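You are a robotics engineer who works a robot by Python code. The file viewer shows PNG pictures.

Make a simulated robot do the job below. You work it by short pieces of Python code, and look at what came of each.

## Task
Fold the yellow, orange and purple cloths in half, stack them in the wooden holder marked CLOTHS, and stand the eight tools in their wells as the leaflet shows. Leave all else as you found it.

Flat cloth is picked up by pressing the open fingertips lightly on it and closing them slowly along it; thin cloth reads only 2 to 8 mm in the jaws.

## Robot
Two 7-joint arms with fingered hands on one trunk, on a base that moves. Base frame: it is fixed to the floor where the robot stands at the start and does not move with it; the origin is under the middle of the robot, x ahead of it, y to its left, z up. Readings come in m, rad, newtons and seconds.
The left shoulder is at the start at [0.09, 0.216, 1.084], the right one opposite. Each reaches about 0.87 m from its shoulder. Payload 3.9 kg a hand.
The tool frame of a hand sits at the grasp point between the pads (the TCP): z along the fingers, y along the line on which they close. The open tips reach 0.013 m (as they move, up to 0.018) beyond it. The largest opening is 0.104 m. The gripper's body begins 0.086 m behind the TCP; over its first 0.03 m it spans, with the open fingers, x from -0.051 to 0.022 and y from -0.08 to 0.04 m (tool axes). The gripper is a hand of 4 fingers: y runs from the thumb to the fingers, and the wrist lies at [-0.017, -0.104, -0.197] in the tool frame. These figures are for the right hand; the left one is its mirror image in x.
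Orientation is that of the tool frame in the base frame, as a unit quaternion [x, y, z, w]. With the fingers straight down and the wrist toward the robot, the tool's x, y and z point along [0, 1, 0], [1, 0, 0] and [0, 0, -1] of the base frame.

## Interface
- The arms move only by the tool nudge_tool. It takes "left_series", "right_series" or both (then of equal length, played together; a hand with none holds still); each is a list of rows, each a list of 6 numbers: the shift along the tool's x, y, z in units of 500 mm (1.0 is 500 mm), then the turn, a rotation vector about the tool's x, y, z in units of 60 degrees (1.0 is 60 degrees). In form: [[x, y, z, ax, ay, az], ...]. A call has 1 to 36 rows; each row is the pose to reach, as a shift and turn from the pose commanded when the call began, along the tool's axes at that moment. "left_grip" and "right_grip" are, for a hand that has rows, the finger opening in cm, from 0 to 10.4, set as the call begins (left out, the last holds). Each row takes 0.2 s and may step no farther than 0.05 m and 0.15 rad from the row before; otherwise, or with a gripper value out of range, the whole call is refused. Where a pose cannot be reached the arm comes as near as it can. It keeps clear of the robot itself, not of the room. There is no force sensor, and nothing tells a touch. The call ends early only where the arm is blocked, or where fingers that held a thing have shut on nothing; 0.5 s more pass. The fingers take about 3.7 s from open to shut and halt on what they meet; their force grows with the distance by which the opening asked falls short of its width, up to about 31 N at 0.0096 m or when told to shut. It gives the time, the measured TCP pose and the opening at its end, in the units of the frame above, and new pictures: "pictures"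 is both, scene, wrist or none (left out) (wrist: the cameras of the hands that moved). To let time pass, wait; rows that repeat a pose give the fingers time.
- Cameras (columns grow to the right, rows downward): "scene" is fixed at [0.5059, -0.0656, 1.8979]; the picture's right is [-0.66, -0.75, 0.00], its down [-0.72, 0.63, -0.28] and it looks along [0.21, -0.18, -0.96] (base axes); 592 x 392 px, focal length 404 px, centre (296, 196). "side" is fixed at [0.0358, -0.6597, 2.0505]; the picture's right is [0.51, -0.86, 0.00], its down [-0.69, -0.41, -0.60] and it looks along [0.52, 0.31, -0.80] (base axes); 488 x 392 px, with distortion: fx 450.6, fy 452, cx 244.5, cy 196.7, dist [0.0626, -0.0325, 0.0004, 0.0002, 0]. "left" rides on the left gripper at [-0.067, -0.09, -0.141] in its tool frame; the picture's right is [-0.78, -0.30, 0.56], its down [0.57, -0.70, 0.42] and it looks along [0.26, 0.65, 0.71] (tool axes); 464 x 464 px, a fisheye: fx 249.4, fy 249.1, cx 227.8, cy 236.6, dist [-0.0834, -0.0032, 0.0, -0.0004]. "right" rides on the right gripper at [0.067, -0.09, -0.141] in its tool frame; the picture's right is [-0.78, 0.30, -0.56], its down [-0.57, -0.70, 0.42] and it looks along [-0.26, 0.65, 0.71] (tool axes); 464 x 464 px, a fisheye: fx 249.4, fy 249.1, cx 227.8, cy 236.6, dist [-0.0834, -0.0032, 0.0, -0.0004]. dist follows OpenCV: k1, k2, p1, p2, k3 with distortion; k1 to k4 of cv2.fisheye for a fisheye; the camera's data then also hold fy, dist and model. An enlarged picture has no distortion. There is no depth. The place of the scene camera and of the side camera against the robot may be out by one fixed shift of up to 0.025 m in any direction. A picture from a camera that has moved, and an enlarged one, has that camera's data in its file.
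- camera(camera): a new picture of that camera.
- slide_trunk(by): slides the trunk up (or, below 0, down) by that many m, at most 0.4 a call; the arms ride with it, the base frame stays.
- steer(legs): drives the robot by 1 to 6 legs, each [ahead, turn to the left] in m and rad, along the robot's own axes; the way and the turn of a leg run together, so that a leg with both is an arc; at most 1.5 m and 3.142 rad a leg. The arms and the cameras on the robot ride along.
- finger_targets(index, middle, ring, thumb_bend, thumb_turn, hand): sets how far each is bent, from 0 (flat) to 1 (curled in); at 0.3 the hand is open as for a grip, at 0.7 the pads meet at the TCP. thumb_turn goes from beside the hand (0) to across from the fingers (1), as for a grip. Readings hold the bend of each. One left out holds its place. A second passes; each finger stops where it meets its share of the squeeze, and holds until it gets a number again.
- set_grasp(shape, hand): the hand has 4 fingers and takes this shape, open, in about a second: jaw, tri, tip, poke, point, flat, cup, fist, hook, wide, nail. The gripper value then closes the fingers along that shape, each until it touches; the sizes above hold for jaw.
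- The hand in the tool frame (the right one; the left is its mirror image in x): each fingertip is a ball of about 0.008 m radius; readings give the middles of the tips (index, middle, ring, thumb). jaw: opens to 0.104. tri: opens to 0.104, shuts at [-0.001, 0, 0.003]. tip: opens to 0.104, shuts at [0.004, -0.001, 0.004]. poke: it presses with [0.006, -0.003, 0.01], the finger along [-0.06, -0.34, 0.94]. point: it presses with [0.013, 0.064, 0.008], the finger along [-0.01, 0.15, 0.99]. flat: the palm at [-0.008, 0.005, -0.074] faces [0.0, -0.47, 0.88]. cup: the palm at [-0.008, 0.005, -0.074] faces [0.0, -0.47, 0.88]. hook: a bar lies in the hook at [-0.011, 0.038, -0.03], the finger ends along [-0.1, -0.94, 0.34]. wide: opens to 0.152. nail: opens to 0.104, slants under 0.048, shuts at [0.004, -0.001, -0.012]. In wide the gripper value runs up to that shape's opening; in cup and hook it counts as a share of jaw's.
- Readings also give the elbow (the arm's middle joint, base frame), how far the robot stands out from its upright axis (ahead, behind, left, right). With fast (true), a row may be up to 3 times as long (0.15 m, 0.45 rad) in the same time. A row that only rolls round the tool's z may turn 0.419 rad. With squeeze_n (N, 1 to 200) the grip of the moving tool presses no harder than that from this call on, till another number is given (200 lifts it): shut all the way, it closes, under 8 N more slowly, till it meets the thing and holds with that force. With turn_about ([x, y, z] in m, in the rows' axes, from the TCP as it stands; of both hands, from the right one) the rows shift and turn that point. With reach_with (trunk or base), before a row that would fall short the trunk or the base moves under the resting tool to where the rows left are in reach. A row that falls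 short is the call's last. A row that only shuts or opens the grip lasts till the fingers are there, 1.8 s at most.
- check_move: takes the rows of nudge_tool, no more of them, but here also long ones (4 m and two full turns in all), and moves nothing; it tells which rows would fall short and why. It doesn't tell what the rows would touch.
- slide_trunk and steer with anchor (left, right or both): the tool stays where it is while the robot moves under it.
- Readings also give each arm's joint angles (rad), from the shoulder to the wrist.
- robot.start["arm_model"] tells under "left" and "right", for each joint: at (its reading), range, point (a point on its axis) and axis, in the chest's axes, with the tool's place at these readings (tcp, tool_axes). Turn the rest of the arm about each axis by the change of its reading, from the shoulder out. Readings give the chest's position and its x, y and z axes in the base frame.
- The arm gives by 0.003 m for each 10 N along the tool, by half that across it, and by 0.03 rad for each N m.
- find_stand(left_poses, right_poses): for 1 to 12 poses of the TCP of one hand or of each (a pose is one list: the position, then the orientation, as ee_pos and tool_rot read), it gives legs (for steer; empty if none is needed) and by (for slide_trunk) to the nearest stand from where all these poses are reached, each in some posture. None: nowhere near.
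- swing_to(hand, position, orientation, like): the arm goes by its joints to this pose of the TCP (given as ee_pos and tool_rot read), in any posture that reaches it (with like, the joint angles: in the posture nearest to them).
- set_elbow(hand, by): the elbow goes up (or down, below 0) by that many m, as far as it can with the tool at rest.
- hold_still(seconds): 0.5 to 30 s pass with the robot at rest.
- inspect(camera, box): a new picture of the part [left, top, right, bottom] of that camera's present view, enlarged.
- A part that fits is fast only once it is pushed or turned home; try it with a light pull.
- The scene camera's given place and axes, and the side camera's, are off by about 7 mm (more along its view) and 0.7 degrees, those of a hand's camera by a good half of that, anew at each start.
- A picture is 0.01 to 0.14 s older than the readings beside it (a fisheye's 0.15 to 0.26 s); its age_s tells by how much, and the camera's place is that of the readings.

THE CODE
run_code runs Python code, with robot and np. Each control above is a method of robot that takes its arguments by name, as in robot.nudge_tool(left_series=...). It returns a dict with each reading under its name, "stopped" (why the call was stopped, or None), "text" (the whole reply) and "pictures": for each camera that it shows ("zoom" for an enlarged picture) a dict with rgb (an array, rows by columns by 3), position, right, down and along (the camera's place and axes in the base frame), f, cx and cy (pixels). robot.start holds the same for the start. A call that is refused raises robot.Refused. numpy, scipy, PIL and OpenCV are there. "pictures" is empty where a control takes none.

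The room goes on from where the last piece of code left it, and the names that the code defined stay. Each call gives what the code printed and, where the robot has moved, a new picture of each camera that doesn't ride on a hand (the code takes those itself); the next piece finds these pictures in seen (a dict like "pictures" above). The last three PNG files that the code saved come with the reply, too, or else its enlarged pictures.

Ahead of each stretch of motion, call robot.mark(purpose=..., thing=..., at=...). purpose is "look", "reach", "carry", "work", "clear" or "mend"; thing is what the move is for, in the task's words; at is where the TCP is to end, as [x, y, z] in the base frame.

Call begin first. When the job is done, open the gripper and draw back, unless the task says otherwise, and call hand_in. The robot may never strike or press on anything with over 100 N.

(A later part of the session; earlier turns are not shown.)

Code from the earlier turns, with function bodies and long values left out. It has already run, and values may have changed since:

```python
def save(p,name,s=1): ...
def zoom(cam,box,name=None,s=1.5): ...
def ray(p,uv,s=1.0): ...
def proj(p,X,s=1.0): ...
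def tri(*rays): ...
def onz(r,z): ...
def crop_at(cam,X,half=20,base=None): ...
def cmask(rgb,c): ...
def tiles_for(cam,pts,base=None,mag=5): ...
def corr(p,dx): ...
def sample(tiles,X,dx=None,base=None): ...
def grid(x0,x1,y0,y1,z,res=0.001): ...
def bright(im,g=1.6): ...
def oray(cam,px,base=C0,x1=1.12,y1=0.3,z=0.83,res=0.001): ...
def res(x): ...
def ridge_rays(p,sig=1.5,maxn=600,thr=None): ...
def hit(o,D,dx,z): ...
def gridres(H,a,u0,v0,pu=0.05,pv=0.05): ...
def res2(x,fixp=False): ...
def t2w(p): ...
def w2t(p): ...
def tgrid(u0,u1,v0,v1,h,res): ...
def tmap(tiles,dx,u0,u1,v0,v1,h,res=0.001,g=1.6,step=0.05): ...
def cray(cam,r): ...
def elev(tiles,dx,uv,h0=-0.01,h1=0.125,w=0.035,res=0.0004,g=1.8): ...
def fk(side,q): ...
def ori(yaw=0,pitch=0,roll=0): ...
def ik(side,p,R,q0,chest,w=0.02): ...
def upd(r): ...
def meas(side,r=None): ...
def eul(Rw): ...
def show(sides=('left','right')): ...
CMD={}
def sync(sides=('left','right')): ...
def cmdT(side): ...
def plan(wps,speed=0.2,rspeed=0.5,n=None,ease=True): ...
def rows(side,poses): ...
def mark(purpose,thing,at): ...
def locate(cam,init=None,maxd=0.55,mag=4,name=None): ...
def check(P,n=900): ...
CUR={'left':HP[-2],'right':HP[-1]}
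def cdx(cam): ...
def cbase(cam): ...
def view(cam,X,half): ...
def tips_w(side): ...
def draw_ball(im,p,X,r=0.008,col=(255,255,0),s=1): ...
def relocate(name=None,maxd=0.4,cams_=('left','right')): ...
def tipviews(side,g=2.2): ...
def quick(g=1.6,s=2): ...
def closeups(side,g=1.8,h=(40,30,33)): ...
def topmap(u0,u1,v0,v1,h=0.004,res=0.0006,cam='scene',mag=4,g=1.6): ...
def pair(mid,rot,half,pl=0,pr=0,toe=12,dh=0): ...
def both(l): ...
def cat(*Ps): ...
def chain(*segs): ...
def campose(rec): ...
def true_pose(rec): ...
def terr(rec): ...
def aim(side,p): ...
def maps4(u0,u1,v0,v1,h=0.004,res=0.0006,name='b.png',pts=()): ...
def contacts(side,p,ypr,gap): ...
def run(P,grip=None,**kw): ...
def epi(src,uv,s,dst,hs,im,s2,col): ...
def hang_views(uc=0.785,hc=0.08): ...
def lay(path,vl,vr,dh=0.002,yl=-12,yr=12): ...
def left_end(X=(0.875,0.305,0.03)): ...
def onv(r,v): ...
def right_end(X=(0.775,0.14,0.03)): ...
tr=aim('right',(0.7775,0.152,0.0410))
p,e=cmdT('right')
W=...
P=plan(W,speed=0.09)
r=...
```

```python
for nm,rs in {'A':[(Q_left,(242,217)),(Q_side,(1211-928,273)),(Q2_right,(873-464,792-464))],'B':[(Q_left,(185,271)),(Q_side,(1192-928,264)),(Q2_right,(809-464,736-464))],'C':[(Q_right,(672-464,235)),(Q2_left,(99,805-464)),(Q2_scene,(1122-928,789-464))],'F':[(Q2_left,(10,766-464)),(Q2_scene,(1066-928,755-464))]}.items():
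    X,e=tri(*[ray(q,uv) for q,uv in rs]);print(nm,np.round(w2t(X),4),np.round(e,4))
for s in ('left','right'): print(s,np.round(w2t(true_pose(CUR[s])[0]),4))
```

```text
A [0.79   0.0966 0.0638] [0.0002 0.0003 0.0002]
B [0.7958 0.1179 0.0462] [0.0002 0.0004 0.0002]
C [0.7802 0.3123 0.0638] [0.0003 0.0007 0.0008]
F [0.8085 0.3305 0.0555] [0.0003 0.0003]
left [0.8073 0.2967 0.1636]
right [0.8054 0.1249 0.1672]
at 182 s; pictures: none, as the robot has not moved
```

```python
mark('carry','orange cloth',(0.897,0.298,0.047))
path=[(0.812,-0.003,0.131),(0.823,0.002,0.112),(0.851,0.002,0.090),(0.883,0.001,0.062),(0.897,0.000,0.046)]
W={'left':[((u,0.298+dv,h),(-12,0,0)) for u,dv,h in path],'right':[((u,0.126+dv,h+0.004),(12,0,0)) for u,dv,h in path]}
P=plan(W,speed=0.07)
r=check(P,200)
if 'every row is in reach' in r['text']: r=run(P)
show()
relocate(maxd=0.45)
maps4(0.74,0.96,0.05,0.37,h=0.02,res=0.0005,name='c.png')
left_end((0.86,0.315,0.025))
```

```text
check(15 rows): every row is in reach
left 15 rows; meas-cmd mm (table axes) [ 1.1 -0.8 -1.2] rot deg [-0.16 -0.17 -0.05]
right 15 rows; meas-cmd mm (table axes) [-0.8 -0.2 -1.2] rot deg [ 0.02  0.26 -0.31]
t 185.3 stopped None base [0.1792, -0.04, -0.251] chest [0.1825 0.0046 0.3883]
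left tcp [0.8981 0.2972 0.0448] ypr [-12.    0.2  -0.1] gap 0.0 elbow [0.45 0.4  0.25] q [0.703, 0.789, -0.653, 1.309, 0.867, -0.927, 0.262]
    bend [0.68, 0.72, 1.0, 0.7, 1.0] tips [[-0.007, 0.0062, 0.0051], [0.0109, -0.0009, 0.0028], [0.0304, -0.0048, -0.0647], [-0.0002, -0.0078, 0.004]]
right tcp [0.8962 0.1258 0.0488] ypr [11.7 -0.2  0.1] gap 0.0 elbow [ 0.53 -0.13  0.29] q [1.201, -0.005, -1.124, 0.717, 0.604, -0.948, 0.911]
    bend [0.7, 0.71, 1.0, 0.7, 1.0] tips [[0.0072, 0.0054, 0.0036], [-0.0111, 0.0035, 0.0051], [-0.0297, -0.0048, -0.0639], [-0.0003, -0.0068, 0.004]]
left pts 3021 inl 0.95 dpos(table) mm [-2.2  1.6 -4.9] drot(table) mrad [11.8 10.1 -0.6] | tool axes [ 1.2 -2.5  4.9] [12.4  9.4  0.6] sd [0.06 0.03 0.03 0.13 0.24 0.07]
right pts 3183 inl 0.99 dpos(table) mm [-4.8  4.7  2.6] drot(table) mrad [-3.  13.5 12. ] | tool axes [ 5.6 -3.7 -2.6] [ 13.9  -0.3 -11.9] sd [0.04 0.03 0.02 0.12 0.14 0.07]
at 185 s; pictures: scene, side, c.png, a.png, b.png
```

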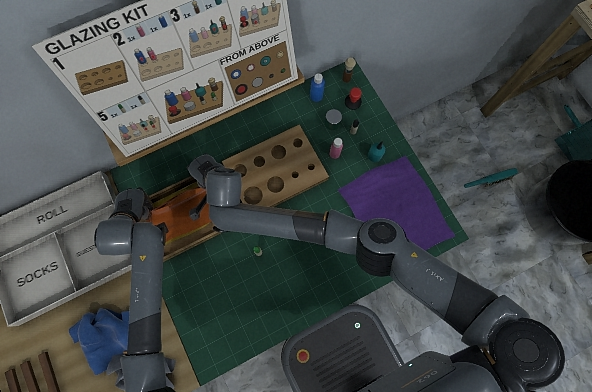

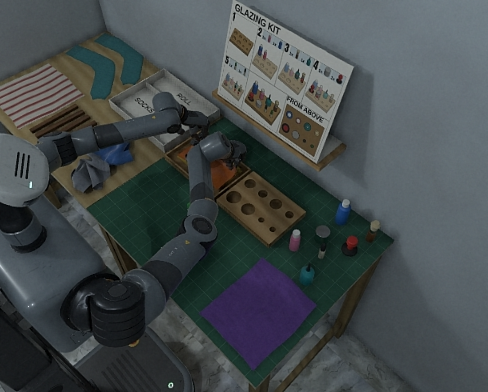

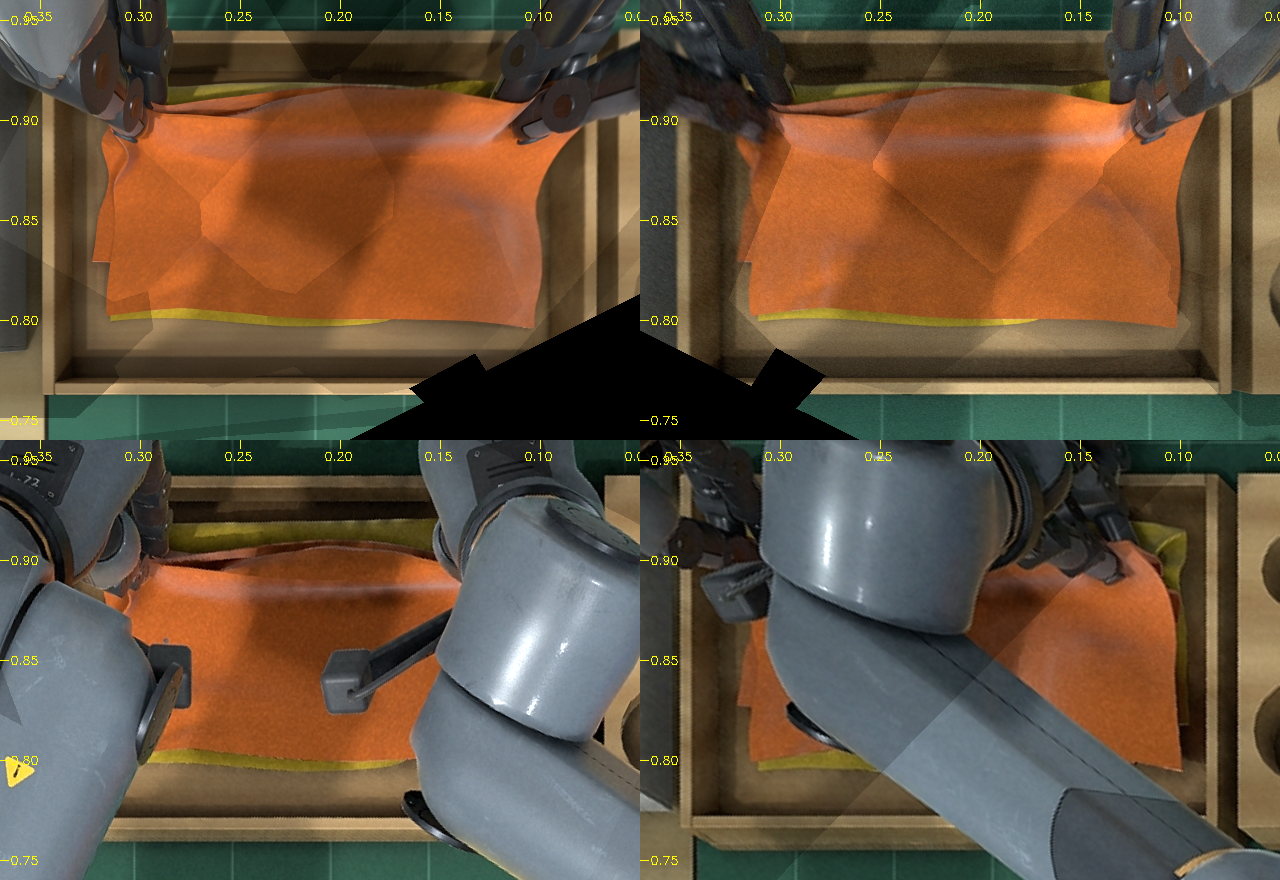

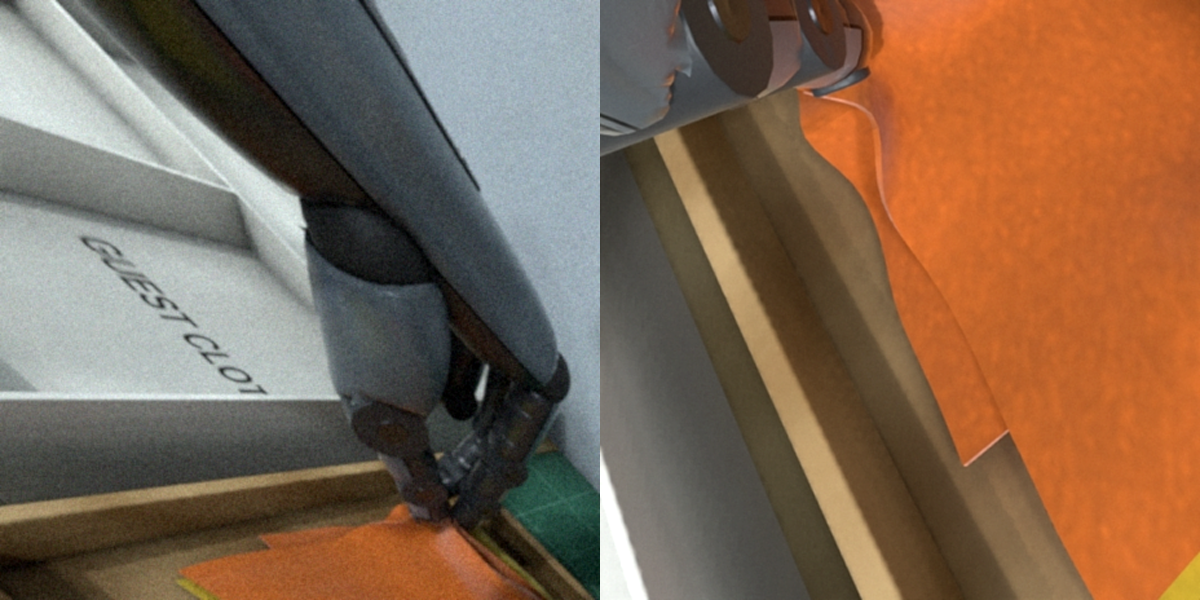

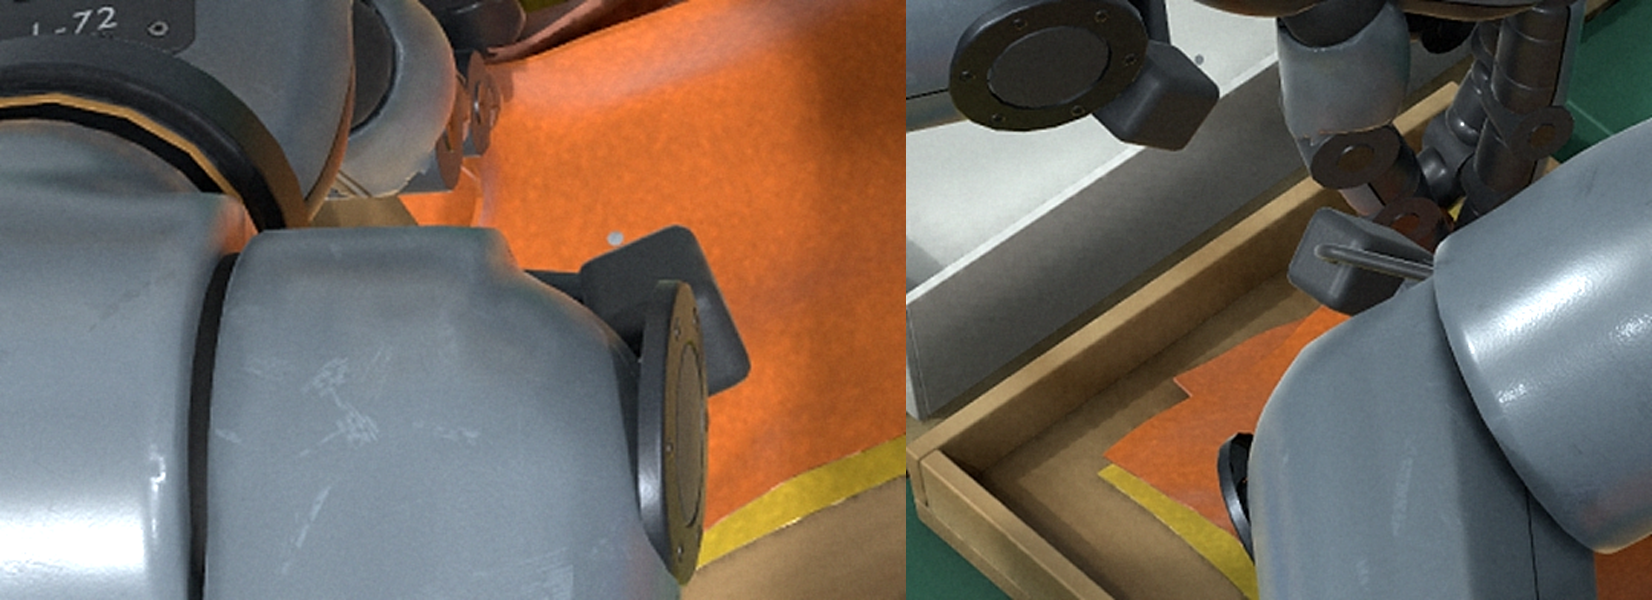

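```python
mark('carry','orange cloth',(0.909,0.298,0.047))
r=run(plan({'left':[((0.909,0.2985,0.046),(-12,0,0))],'right':[((0.902,0.1265,0.050),(12,0,0))]},n=3))
mark('clear','orange cloth',(0.88,0.28,0.12))
hold={s:[CMD[s]]*4 for s in('left','right')}
up=plan({'left':[((0.906,0.298,0.075),(-12,0,0)),((0.86,0.27,0.125),(-14,0,0)),((0.78,0.18,0.15),(-16,0,0))],'right':[((0.899,0.126,0.079),(12,0,0)),((0.853,0.085,0.128),(10,0,0)),((0.77,-0.02,0.155),(6,0,0))]},speed=0.16)
P=cat(hold,up)
r=check(P,300)
if 'every row is in reach' in r['text']: r=run(P,grip=2.8)
show()
save(np.hstack([topmap(0.74,0.96,0.05,0.37,0.025,0.0005,cam=c)[0] for c in('scene','side')]),'c.png')
quick()
```

```text
left 3 rows; meas-cmd mm (table axes) [ 1.2 -0.7 -1.3] rot deg [-0.08 -0.08 -0.21]
right 3 rows; meas-cmd mm (table axes) [-0.9 -0.3 -1.6] rot deg [ 0.06  0.1  -0.39]
check(14 rows): every row is in reach
left 14 rows; meas-cmd mm (table axes) [ 1.  -0.4 -1.3] rot deg [-0.24  0.08  0.04]
right 14 rows; meas-cmd mm (table axes) [-0.2 -0.4 -0.7] rot deg [ 0.16  0.03 -0.15]
t 190.4 stopped None base [0.1792, -0.04, -0.251] chest [0.1825 0.0046 0.3881]
left tcp [0.781  0.1796 0.1487] ypr [-16.   -0.   -0.3] gap 0.0296 elbow [0.42 0.43 0.26] q [0.586, 0.934, -0.606, 2.018, 0.761, -1.274, 0.646]
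    bend [0.59, 0.59, 0.95, 0.58, 1.0] tips [[-0.0092, 0.0222, 0.0033], [0.0108, 0.0214, 0.0043], [0.0303, -0.0068, -0.0542], [0.0006, -0.0234, 0.0024]]
right tcp [ 0.7698 -0.0204  0.1543] ypr [ 5.8 -0.   0.2] gap 0.0281 elbow [ 0.49 -0.34  0.26] q [0.862, 0.649, -0.925, 1.943, 0.525, -1.506, 1.115]
    bend [0.59, 0.59, 0.95, 0.59, 1.0] tips [[0.0082, 0.0218, 0.004], [-0.0108, 0.0221, 0.0038], [-0.0299, -0.0068, -0.0537], [0.0007, -0.0232, 0.0029]]
at 190 s; pictures: scene, side, c.png, a.png
```

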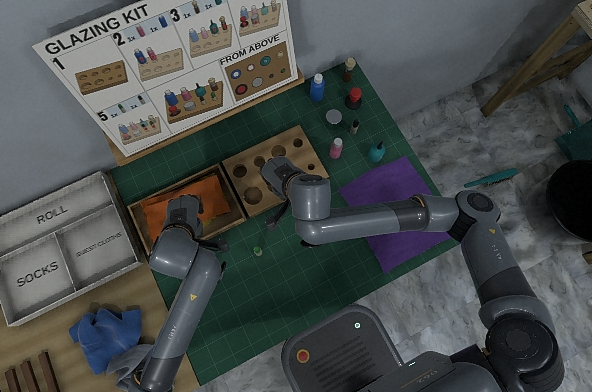

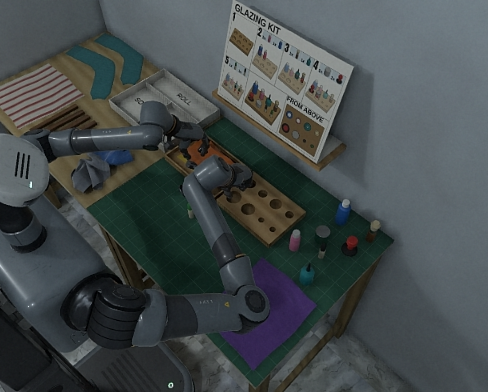

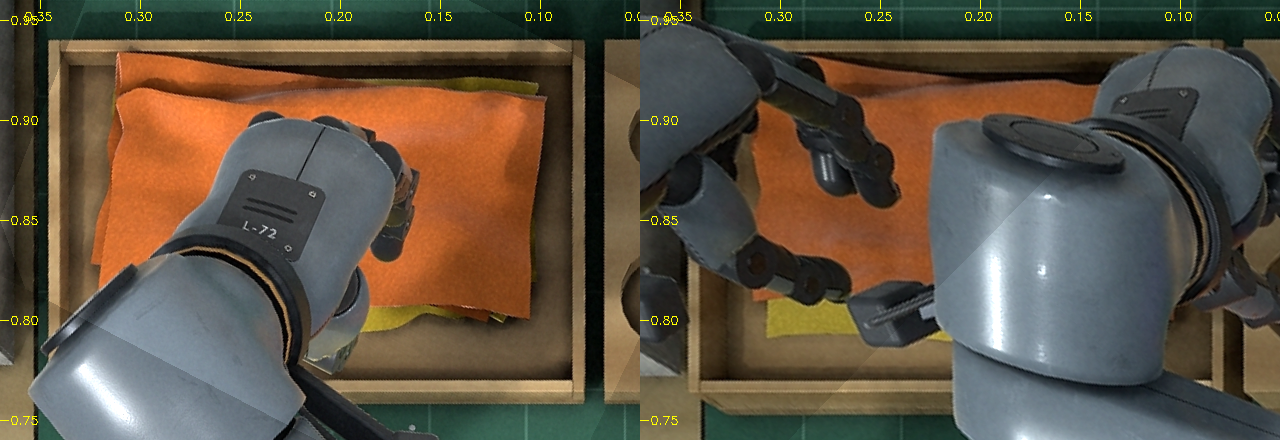

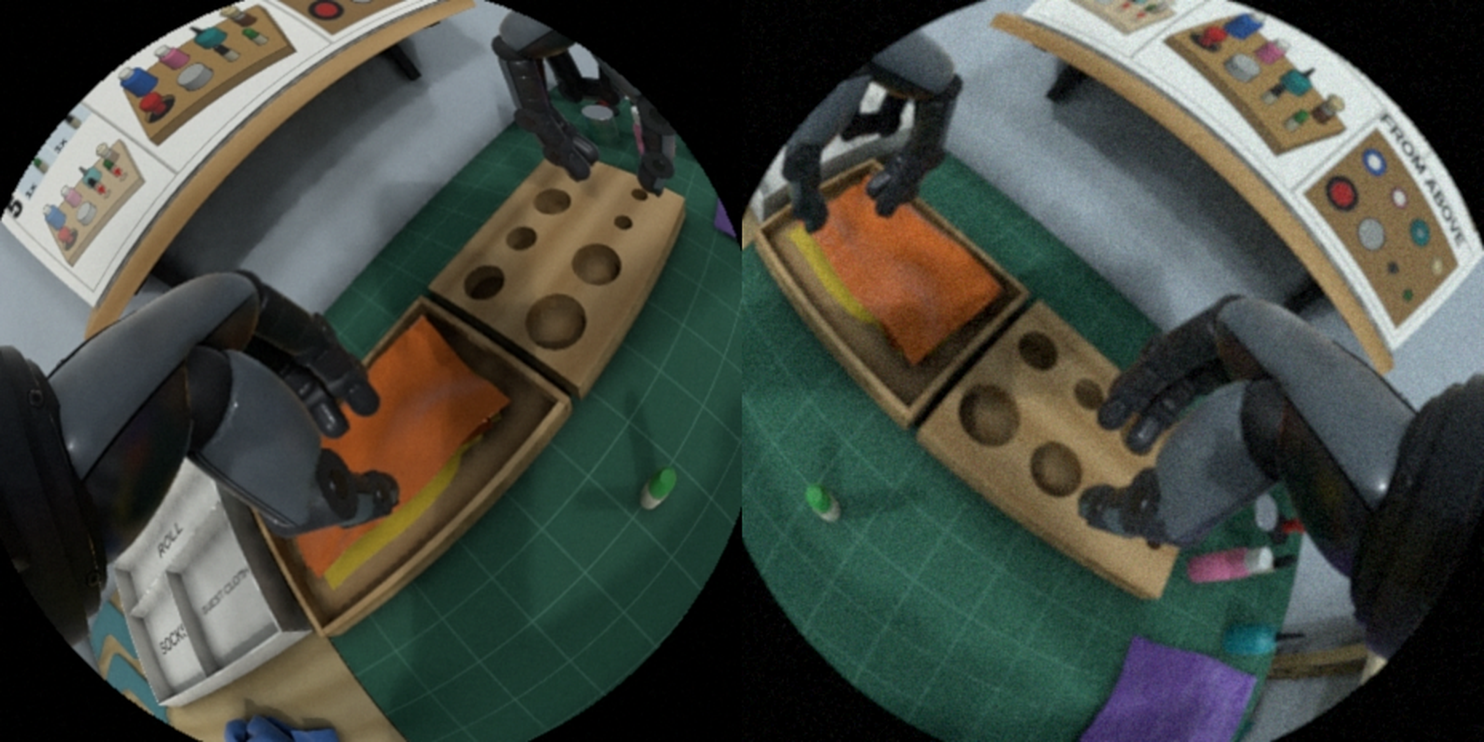

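```python
UP=0.6035
WL=[((0.69,-0.03,0.145),(-16,0,0)),((0.62,-0.185,0.085),(-14,2,0)),((UP+0.0005,-0.208,0.035),(-12,3.5,0)),((UP+0.0005,-0.208,0.0205),(-12,3.5,0))]
WR=[((0.68,-0.235,0.150),(6,0,0)),((0.618,-0.368,0.088),(6,2,0)),((UP,-0.384,0.036),(6,3,0)),((UP,-0.384,0.0215),(6,3,0))]
P=plan({'left':WL,'right':WR},speed=0.2)
r=check(P,900)
save(np.hstack([topmap(0.43,0.80,-0.45,-0.14,0.003,0.0006,cam=c)[0] for c in('scene','side')]),'c.png')
```

```text
check(16 rows): every row is in reach
at 190 s; pictures: scene, side, c.png
```

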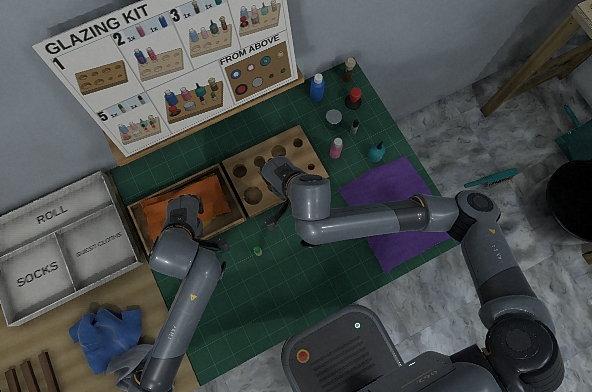

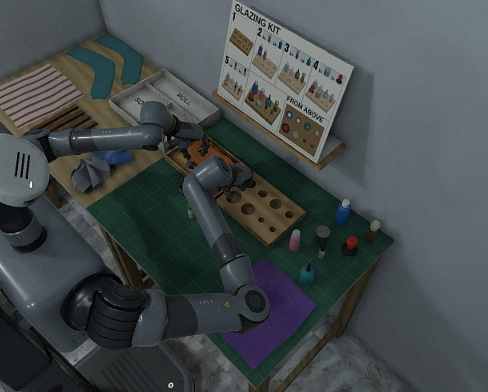

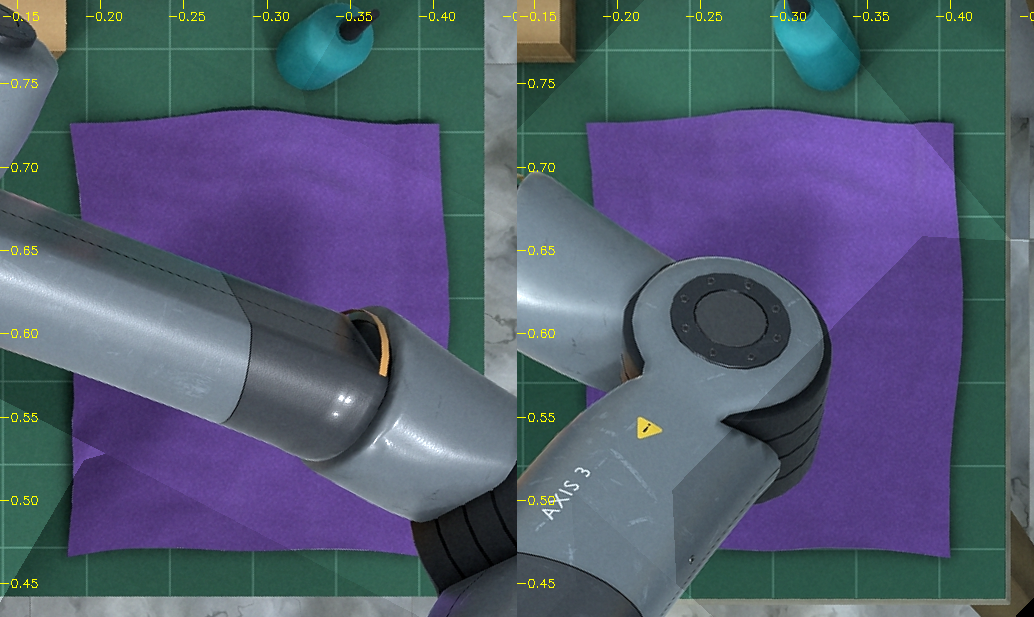

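```python
mark('reach','purple cloth',(UP,-0.209,0.014))
WL[2]=((UP+0.0005,-0.209,0.035),(-12,3.5,0));WL[3]=((UP+0.0005,-0.209,0.0205),(-12,3.5,0))
WR[2]=((UP,-0.385,0.036),(6,3,0));WR[3]=((UP,-0.385,0.0215),(6,3,0))
P=plan({'left':WL,'right':WR},speed=0.2)
r=run(P,grip=5.5)
show()
keep=dict(CUR)
relocate(maxd=0.45)
pts=[]
for s in('left','right'):
    tp=w2t(true_pose(CUR[s])[0]);print(s,np.round(tp,4),np.round(terr(CUR[s])[0],4))
    c=contacts(s,tp,cmdT(s)[1],0.055);pts+=c;print(np.round(c,4))
maps4(0.44,0.76,-0.45,-0.14,h=0.003,res=0.0007,pts=pts)
quick()
```

```text
left 16 rows; meas-cmd mm (table axes) [ 0.4 -0.2 -1.1] rot deg [-0.01  0.    0.01]
right 16 rows; meas-cmd mm (table axes) [-0.4 -0.4 -1.8] rot deg [0.08 0.34 0.01]
t 193.9 stopped None base [0.1792, -0.04, -0.251] chest [0.1824 0.0039 0.3891]
left tcp [ 0.6044 -0.2092  0.0194] ypr [-12.    3.5  -0. ] gap 0.0538 elbow [0.47 0.18 0.19] q [0.82, 0.023, -1.44, 1.59, 0.08, -1.511, 1.499]
    bend [0.49, 0.49, 0.95, 0.5, 1.0] tips [[-0.0099, 0.0351, 0.0041], [0.0114, 0.0346, 0.004], [0.0303, -0.0068, -0.0542], [0.0004, -0.0359, 0.0036]]
right tcp [ 0.6031 -0.3854  0.0197] ypr [6.  2.7 0.1] gap 0.0525 elbow [ 0.16 -0.49  0.31] q [-0.639, 1.239, -0.003, 2.229, 0.595, -0.618, 0.609]
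    bend [0.49, 0.49, 0.95, 0.5, 1.0] tips [[0.0104, 0.0344, 0.0039], [-0.0113, 0.0349, 0.004], [-0.0299, -0.0068, -0.0537], [0.0003, -0.0362, 0.0034]]
left pts 4801 inl 0.90 dpos(table) mm [-0.1  0.5 -4.8] drot(table) mrad [14.3  2.2  0. ] | tool axes [ 0.5 -0.5  4.8] [ 5.1 13.5  0.8] sd [0.02 0.01 0.02 0.04 0.08 0.05]
right pts 3529 inl 0.97 dpos(table) mm [-2.8  1.6  4.2] drot(table) mrad [ 3.  12.   0.9] | tool axes [ 1.9 -2.4 -4.3] [11.6  4.3 -0.7] sd [0.02 0.02 0.03 0.07 0.1  0.05]
left [ 0.6059 -0.2109  0.0189] [ 0.0015 -0.0016 -0.0005]
[[ 0.6388 -0.2278  0.0171]
 [ 0.643  -0.2077  0.0171]
 [ 0.5714 -0.2035  0.0137]]
right [ 0.6033 -0.3896  0.0171] [ 0.0002 -0.0042 -0.0026]
[[ 0.6377 -0.3762  0.015 ]
 [ 0.6399 -0.3966  0.015 ]
 [ 0.5682 -0.3933  0.0122]]
at 194 s; pictures: scene, side, b.png, a.png
```

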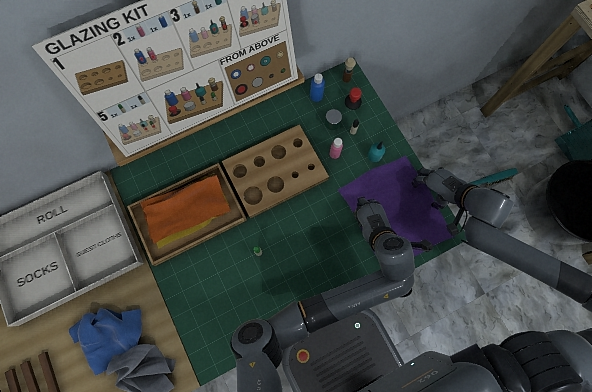

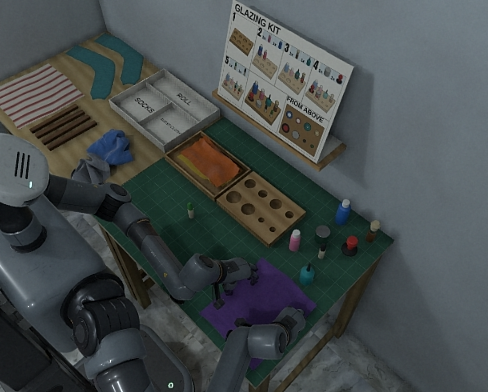

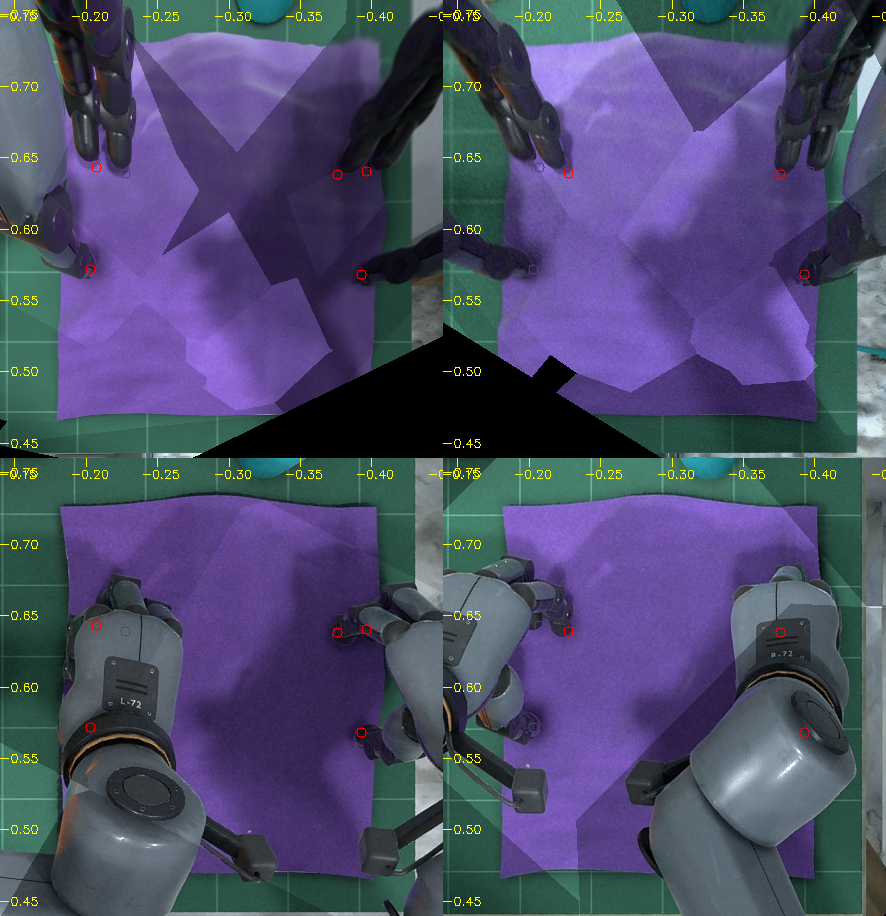

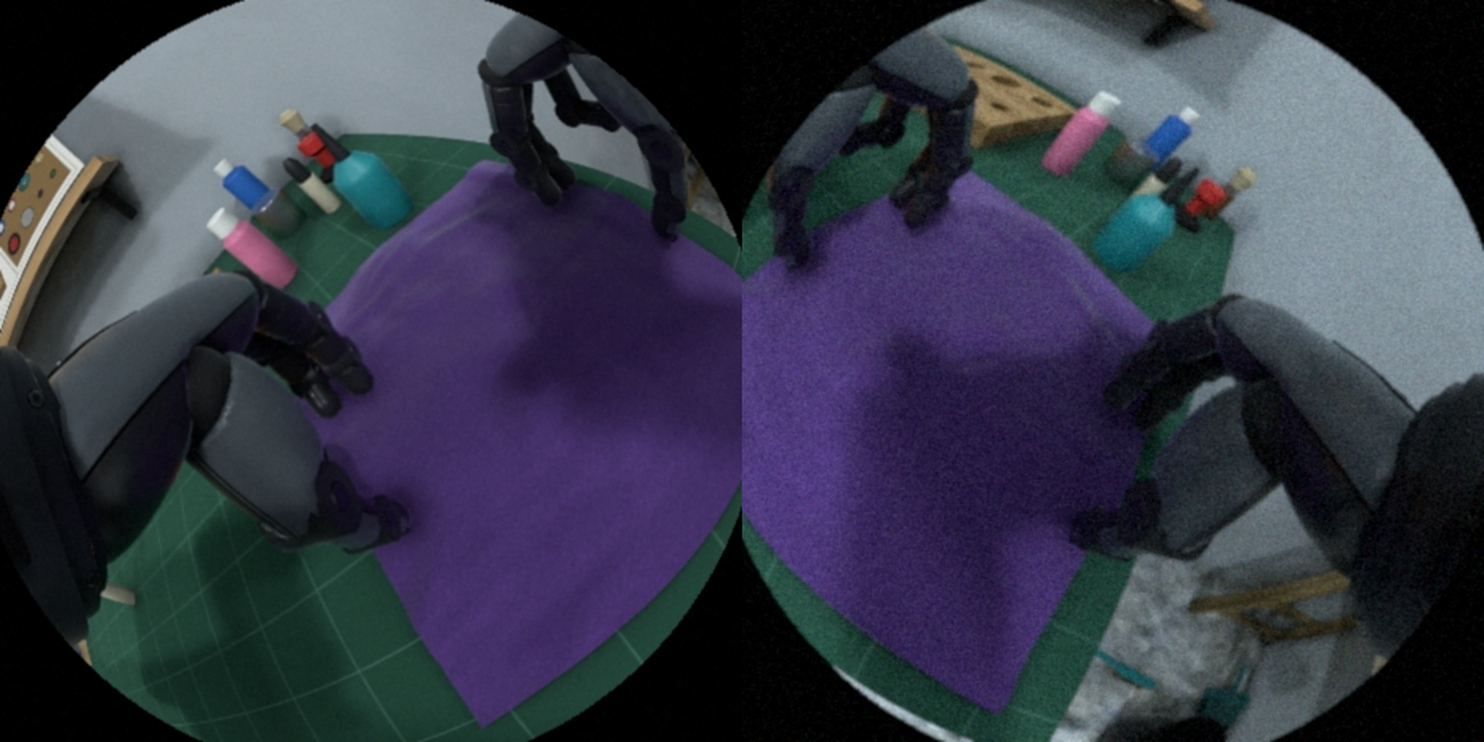

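```python
tl=aim('left',(0.6048,-0.2105,0.0136));tr=aim('right',(0.6035,-0.3860,0.0107));print(tl,tr)
r=run(plan({'left':[(tl,(-12,3.5,0))],'right':[(tr,(6,3.2,0))]},n=2))
show()
relocate(maxd=0.45)
for s in('left','right'):
    tp=w2t(true_pose(CUR[s])[0]);print(s,np.round(tp,4),np.round(terr(CUR[s])[0],4))
save(np.vstack([closeups('left',h=(50,40,33))[:,:928],closeups('right',h=(50,40,33))[:,:928]]),'a.png',1.3)
```

```text
[ 0.6029 -0.2086  0.0152] [ 0.6037 -0.3814  0.0151]
left 2 rows; meas-cmd mm (table axes) [ 0.3 -0.5  0.1] rot deg [-0.    0.   -0.05]
right 2 rows; meas-cmd mm (table axes) [-0.7 -0.9 -0.2] rot deg [-0.17  0.    0.01]
t 194.6 stopped None base [0.1792, -0.04, -0.251] chest [0.1822 0.0042 0.3893]
left tcp [ 0.6031 -0.2091  0.0153] ypr [-12.    3.5  -0. ] gap 0.0538 elbow [0.47 0.18 0.19] q [0.813, 0.023, -1.447, 1.585, 0.073, -1.503, 1.504]
    bend [0.49, 0.49, 0.95, 0.5, 1.0] tips [[-0.0099, 0.0351, 0.0041], [0.0114, 0.0346, 0.004], [0.0303, -0.0068, -0.0542], [0.0004, -0.0359, 0.0036]]
right tcp [ 0.603  -0.3823  0.0149] ypr [ 6.   3.2 -0.2] gap 0.0528 elbow [ 0.16 -0.48  0.31] q [-0.627, 1.215, -0.028, 2.225, 0.557, -0.62, 0.613]
    bend [0.49, 0.49, 0.95, 0.5, 1.0] tips [[0.0104, 0.0344, 0.0039], [-0.0113, 0.0349, 0.004], [-0.0299, -0.0068, -0.0537], [-0.0004, -0.0356, 0.0028]]
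left pts 4863 inl 0.90 dpos(table) mm [ 0.3 -0.1 -3.2] drot(table) mrad [14.5  3.4 -0.8] | tool axes [-0.1  0.2  3.2] [ 6.3 13.4  1.7] sd [0.02 0.01 0.02 0.04 0.08 0.05]
right pts 3565 inl 0.97 dpos(table) mm [-2.9 -0.   4.9] drot(table) mrad [ 4.3 13.9  0.1] | tool axes [ 0.3 -2.7 -5. ] [13.4  5.7  0.2] sd [0.02 0.02 0.03 0.06 0.1  0.05]
left [ 0.6051 -0.2113  0.0161] [ 0.0019 -0.0022  0.0009]
right [ 0.6028 -0.388   0.0129] [-0.0002 -0.0057 -0.002 ]
at 195 s; pictures: scene, side, a.png
```

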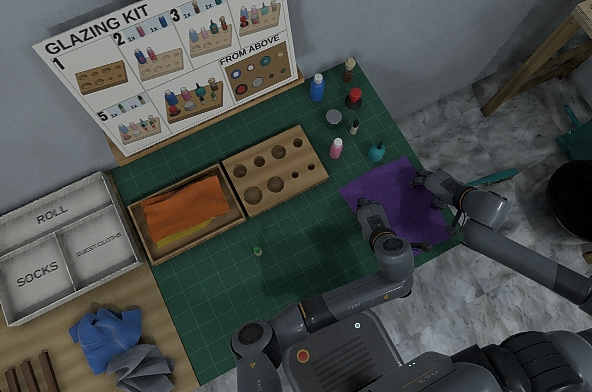

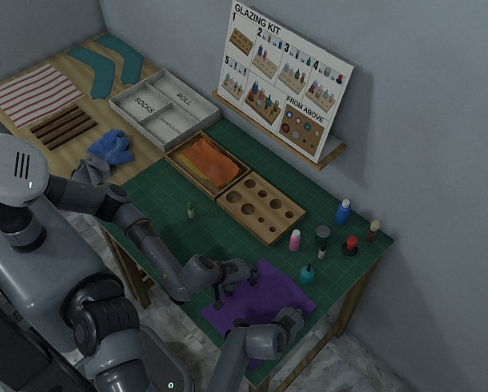

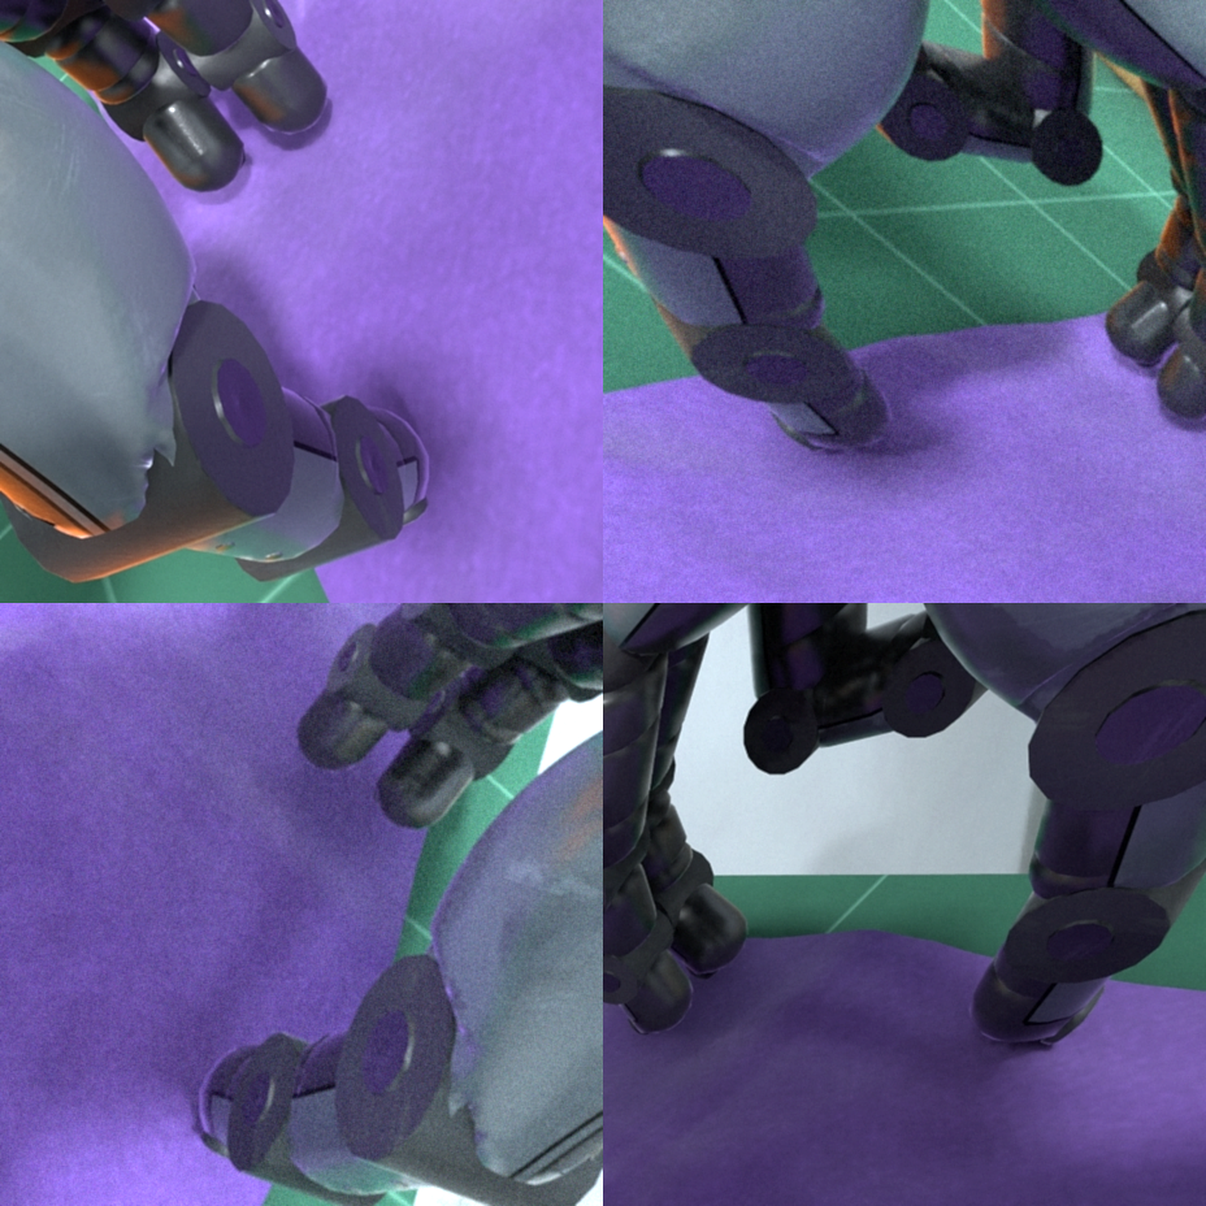

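```python
mark('work','purple cloth',(UP,-0.209,0.015))
dz=[0.0008,0.0008,0.0008,0.0006,0.0004,0.0002,0,0,0,0,0]
P={s:[(CMD[s][0]+np.array([0,0,d]),CMD[s][1]) for d in dz] for s in('left','right')}
r=run(P,grip=0)
show()
relocate(maxd=0.45)
for s in('left','right'):
    tp=w2t(true_pose(CUR[s])[0]);print(s,np.round(tp,4),np.round(terr(CUR[s])[0],4))
save(np.vstack([closeups('left',h=(40,40,33))[:,:928],closeups('right',h=(40,40,33))[:,:928]]),'a.png',1.3)
maps4(0.44,0.76,-0.45,-0.14,h=0.003,res=0.0007)
```

```text
left 11 rows; meas-cmd mm (table axes) [ 0.2 -0.5 -0.1] rot deg [-0.    0.   -0.05]
right 11 rows; meas-cmd mm (table axes) [-0.8 -0.7 -1.4] rot deg [-0.07 -0.06  0.01]
t 200.3 stopped None base [0.1792, -0.04, -0.251] chest [0.1827 0.0041 0.3892]
left tcp [ 0.6031 -0.2092  0.0151] ypr [-12.    3.5  -0. ] gap 0.0 elbow [0.47 0.18 0.19] q [0.813, 0.023, -1.447, 1.585, 0.073, -1.504, 1.504]
    bend [0.7, 0.71, 0.99, 0.7, 1.0] tips [[-0.008, 0.0055, 0.0036], [0.0105, 0.0035, 0.0039], [0.03, -0.0058, -0.06], [0.0012, -0.006, 0.0029]]
right tcp [ 0.6029 -0.3821  0.0137] ypr [ 6.   3.3 -0.1] gap 0.0 elbow [ 0.16 -0.48  0.31] q [-0.627, 1.213, -0.03, 2.224, 0.555, -0.618, 0.613]
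    bend [0.71, 0.75, 1.0, 0.65, 1.0] tips [[0.007, -0.0008, 0.0026], [-0.0101, -0.0098, -0.0024], [-0.0297, -0.0048, -0.0637], [-0.0001, -0.009, -0.0002]]
left pts 5650 inl 0.91 dpos(table) mm [-0.2 -0.  -5. ] drot(table) mrad [14.5  2.3 -0.7] | tool axes [-0.1 -0.5  5. ] [ 5.3 13.6  1.6] sd [0.02 0.01 0.02 0.03 0.08 0.05]
right pts 3887 inl 0.95 dpos(table) mm [-2.9  1.9  3.6] drot(table) mrad [ 3.1 11.9  0.5] | tool axes [ 2.2 -2.5 -3.7] [11.5  4.4 -0.3] sd [0.02 0.02 0.02 0.06 0.1  0.05]
left [ 0.6046 -0.2112  0.0141] [ 0.0016 -0.002  -0.0009]
right [ 0.6029 -0.3861  0.0106] [ 0.0001 -0.004  -0.0031]
at 200 s; pictures: scene, side, a.png, b.png
```

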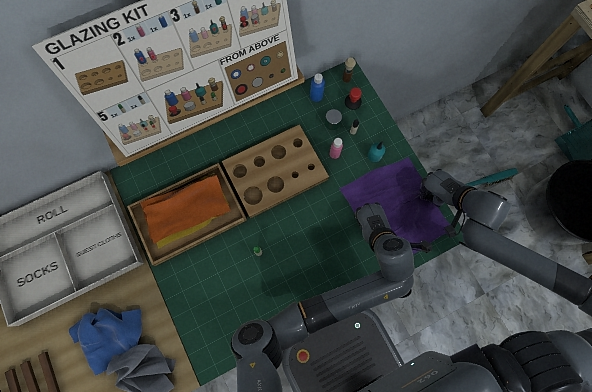

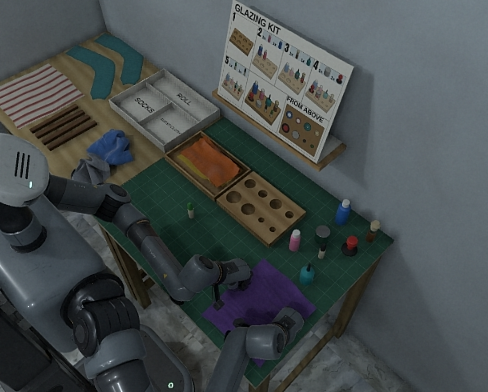

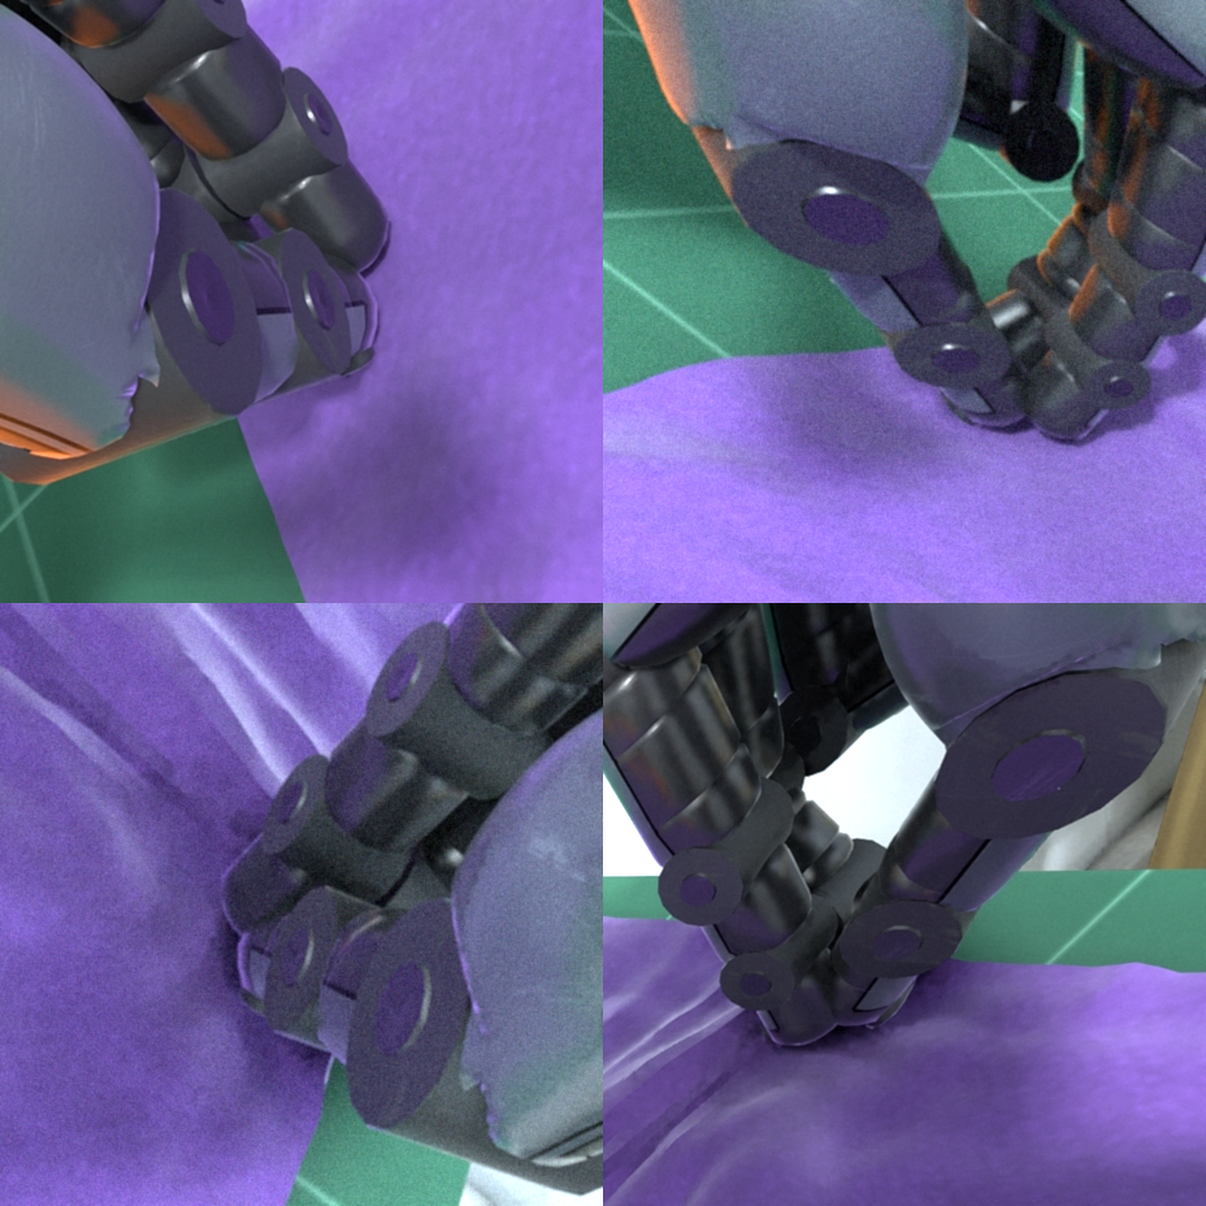

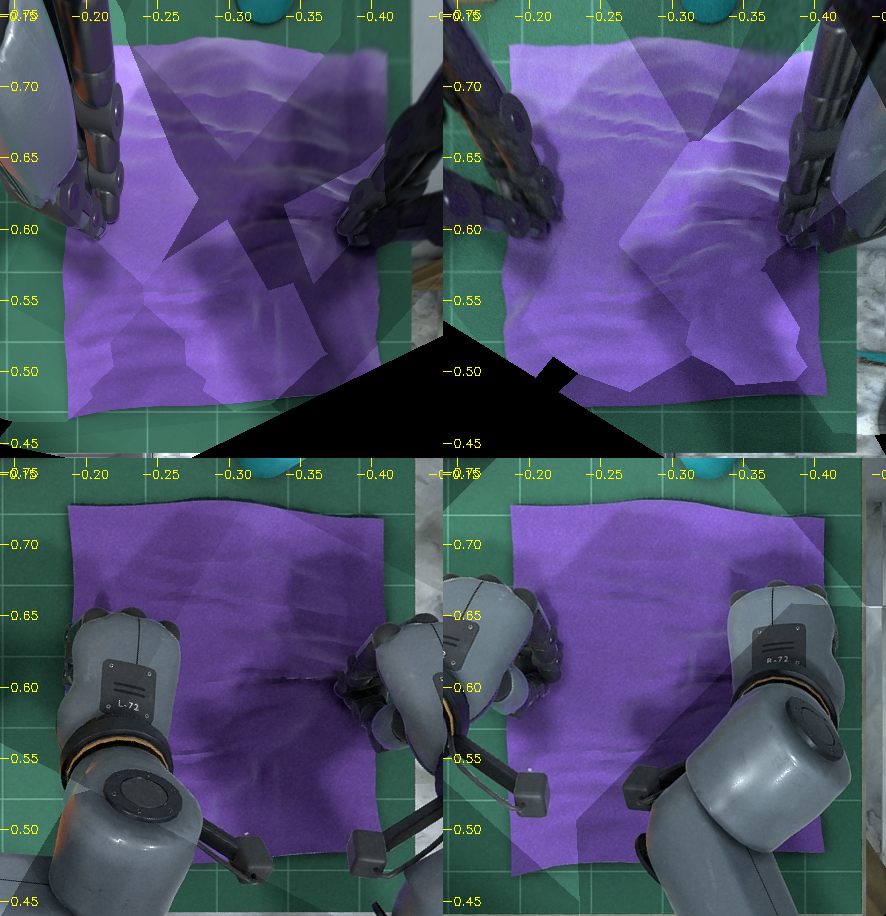

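```python
mark('mend','purple cloth',(0.581,-0.212,0.016))
pl,el=cmdT('left');pr,er=cmdT('right')
P=chain(({'left':[(pl+[0,0,0.006],el)],'right':[(pr+[0,0,0.008],er)]},dict(n=1)),
        ({'left':[((0.581,-0.2115,0.0185),(-10,-1,0))],'right':[(pr+[0,0,0.014],er)]},dict(n=7)))
r=run(P,grip={'left':5.5})
show()
relocate(maxd=0.45)
pts=[]
for s in('left','right'):
    tp=w2t(true_pose(CUR[s])[0]);print(s,np.round(tp,4),np.round(terr(CUR[s])[0],4))
    c=contacts(s,tp,cmdT(s)[1],0.055 if s=='left' else 0);pts+=c;print(np.round(c,4))
save(np.vstack([closeups('left',h=(50,40,33))[:,:928],closeups('right',h=(40,40,33))[:,:928]]),'a.png',1.3)
maps4(0.44,0.76,-0.45,-0.14,h=0.003,res=0.0007,pts=pts)
```

```text
left 8 rows; meas-cmd mm (table axes) [-0.  -0.1 -0.8] rot deg [-0.06  0.15 -0.04]
right 8 rows; meas-cmd mm (table axes) [-0.6 -0.9 -1.2] rot deg [-0.07 -0.06  0.01]
t 202.4 stopped None base [0.1792, -0.04, -0.251] chest [0.1826 0.0042 0.3892]
left tcp [ 0.581  -0.2116  0.0177] ypr [-10.   -1.1  -0.1] gap 0.0546 elbow [0.46 0.17 0.18] q [0.787, -0.016, -1.419, 1.599, 0.122, -1.581, 1.499]
    bend [0.49, 0.49, 0.95, 0.49, 1.0] tips [[-0.0101, 0.0347, 0.0036], [0.0116, 0.0348, 0.0041], [0.0303, -0.0077, -0.0543], [0.0, -0.0374, 0.0032]]
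right tcp [ 0.6031 -0.3823  0.0279] ypr [ 6.   3.3 -0.1] gap 0.0021 elbow [ 0.16 -0.49  0.32] q [-0.654, 1.237, 0.019, 2.253, 0.588, -0.632, 0.616]
    bend [0.7, 0.71, 0.95, 0.65, 1.0] tips [[0.0072, 0.0053, 0.0042], [-0.0099, 0.0042, 0.0043], [-0.031, -0.0072, -0.0549], [0.0008, -0.012, 0.0023]]
left pts 5708 inl 0.94 dpos(table) mm [ 0.1 -0.4 -4.5] drot(table) mrad [13.9  2.2 -1. ] | tool axes [-0.4  0.3  4.5] [ 4.6 13.3  0.8] sd [0.01 0.01 0.02 0.04 0.07 0.04]
right pts 3859 inl 0.98 dpos(table) mm [-2.9  1.7  2.5] drot(table) mrad [ 3.4 11.9  0.4] | tool axes [ 1.9 -2.6 -2.7] [11.5  4.7 -0.1] sd [0.02 0.02 0.03 0.08 0.11 0.06]
left [ 0.5832 -0.214   0.0173] [ 0.0023 -0.0024 -0.0004]
[[ 0.6164 -0.2297  0.0126]
 [ 0.62   -0.2095  0.0126]
 [ 0.5482 -0.2078  0.0149]]
right [ 0.6033 -0.3864  0.0235] [ 0.0001 -0.004  -0.0044]
[[ 0.6104 -0.3759  0.02  ]
 [ 0.6125 -0.3963  0.02  ]
 [ 0.5955 -0.3872  0.0201]]
at 202 s; pictures: scene, side, a.png, b.png
```

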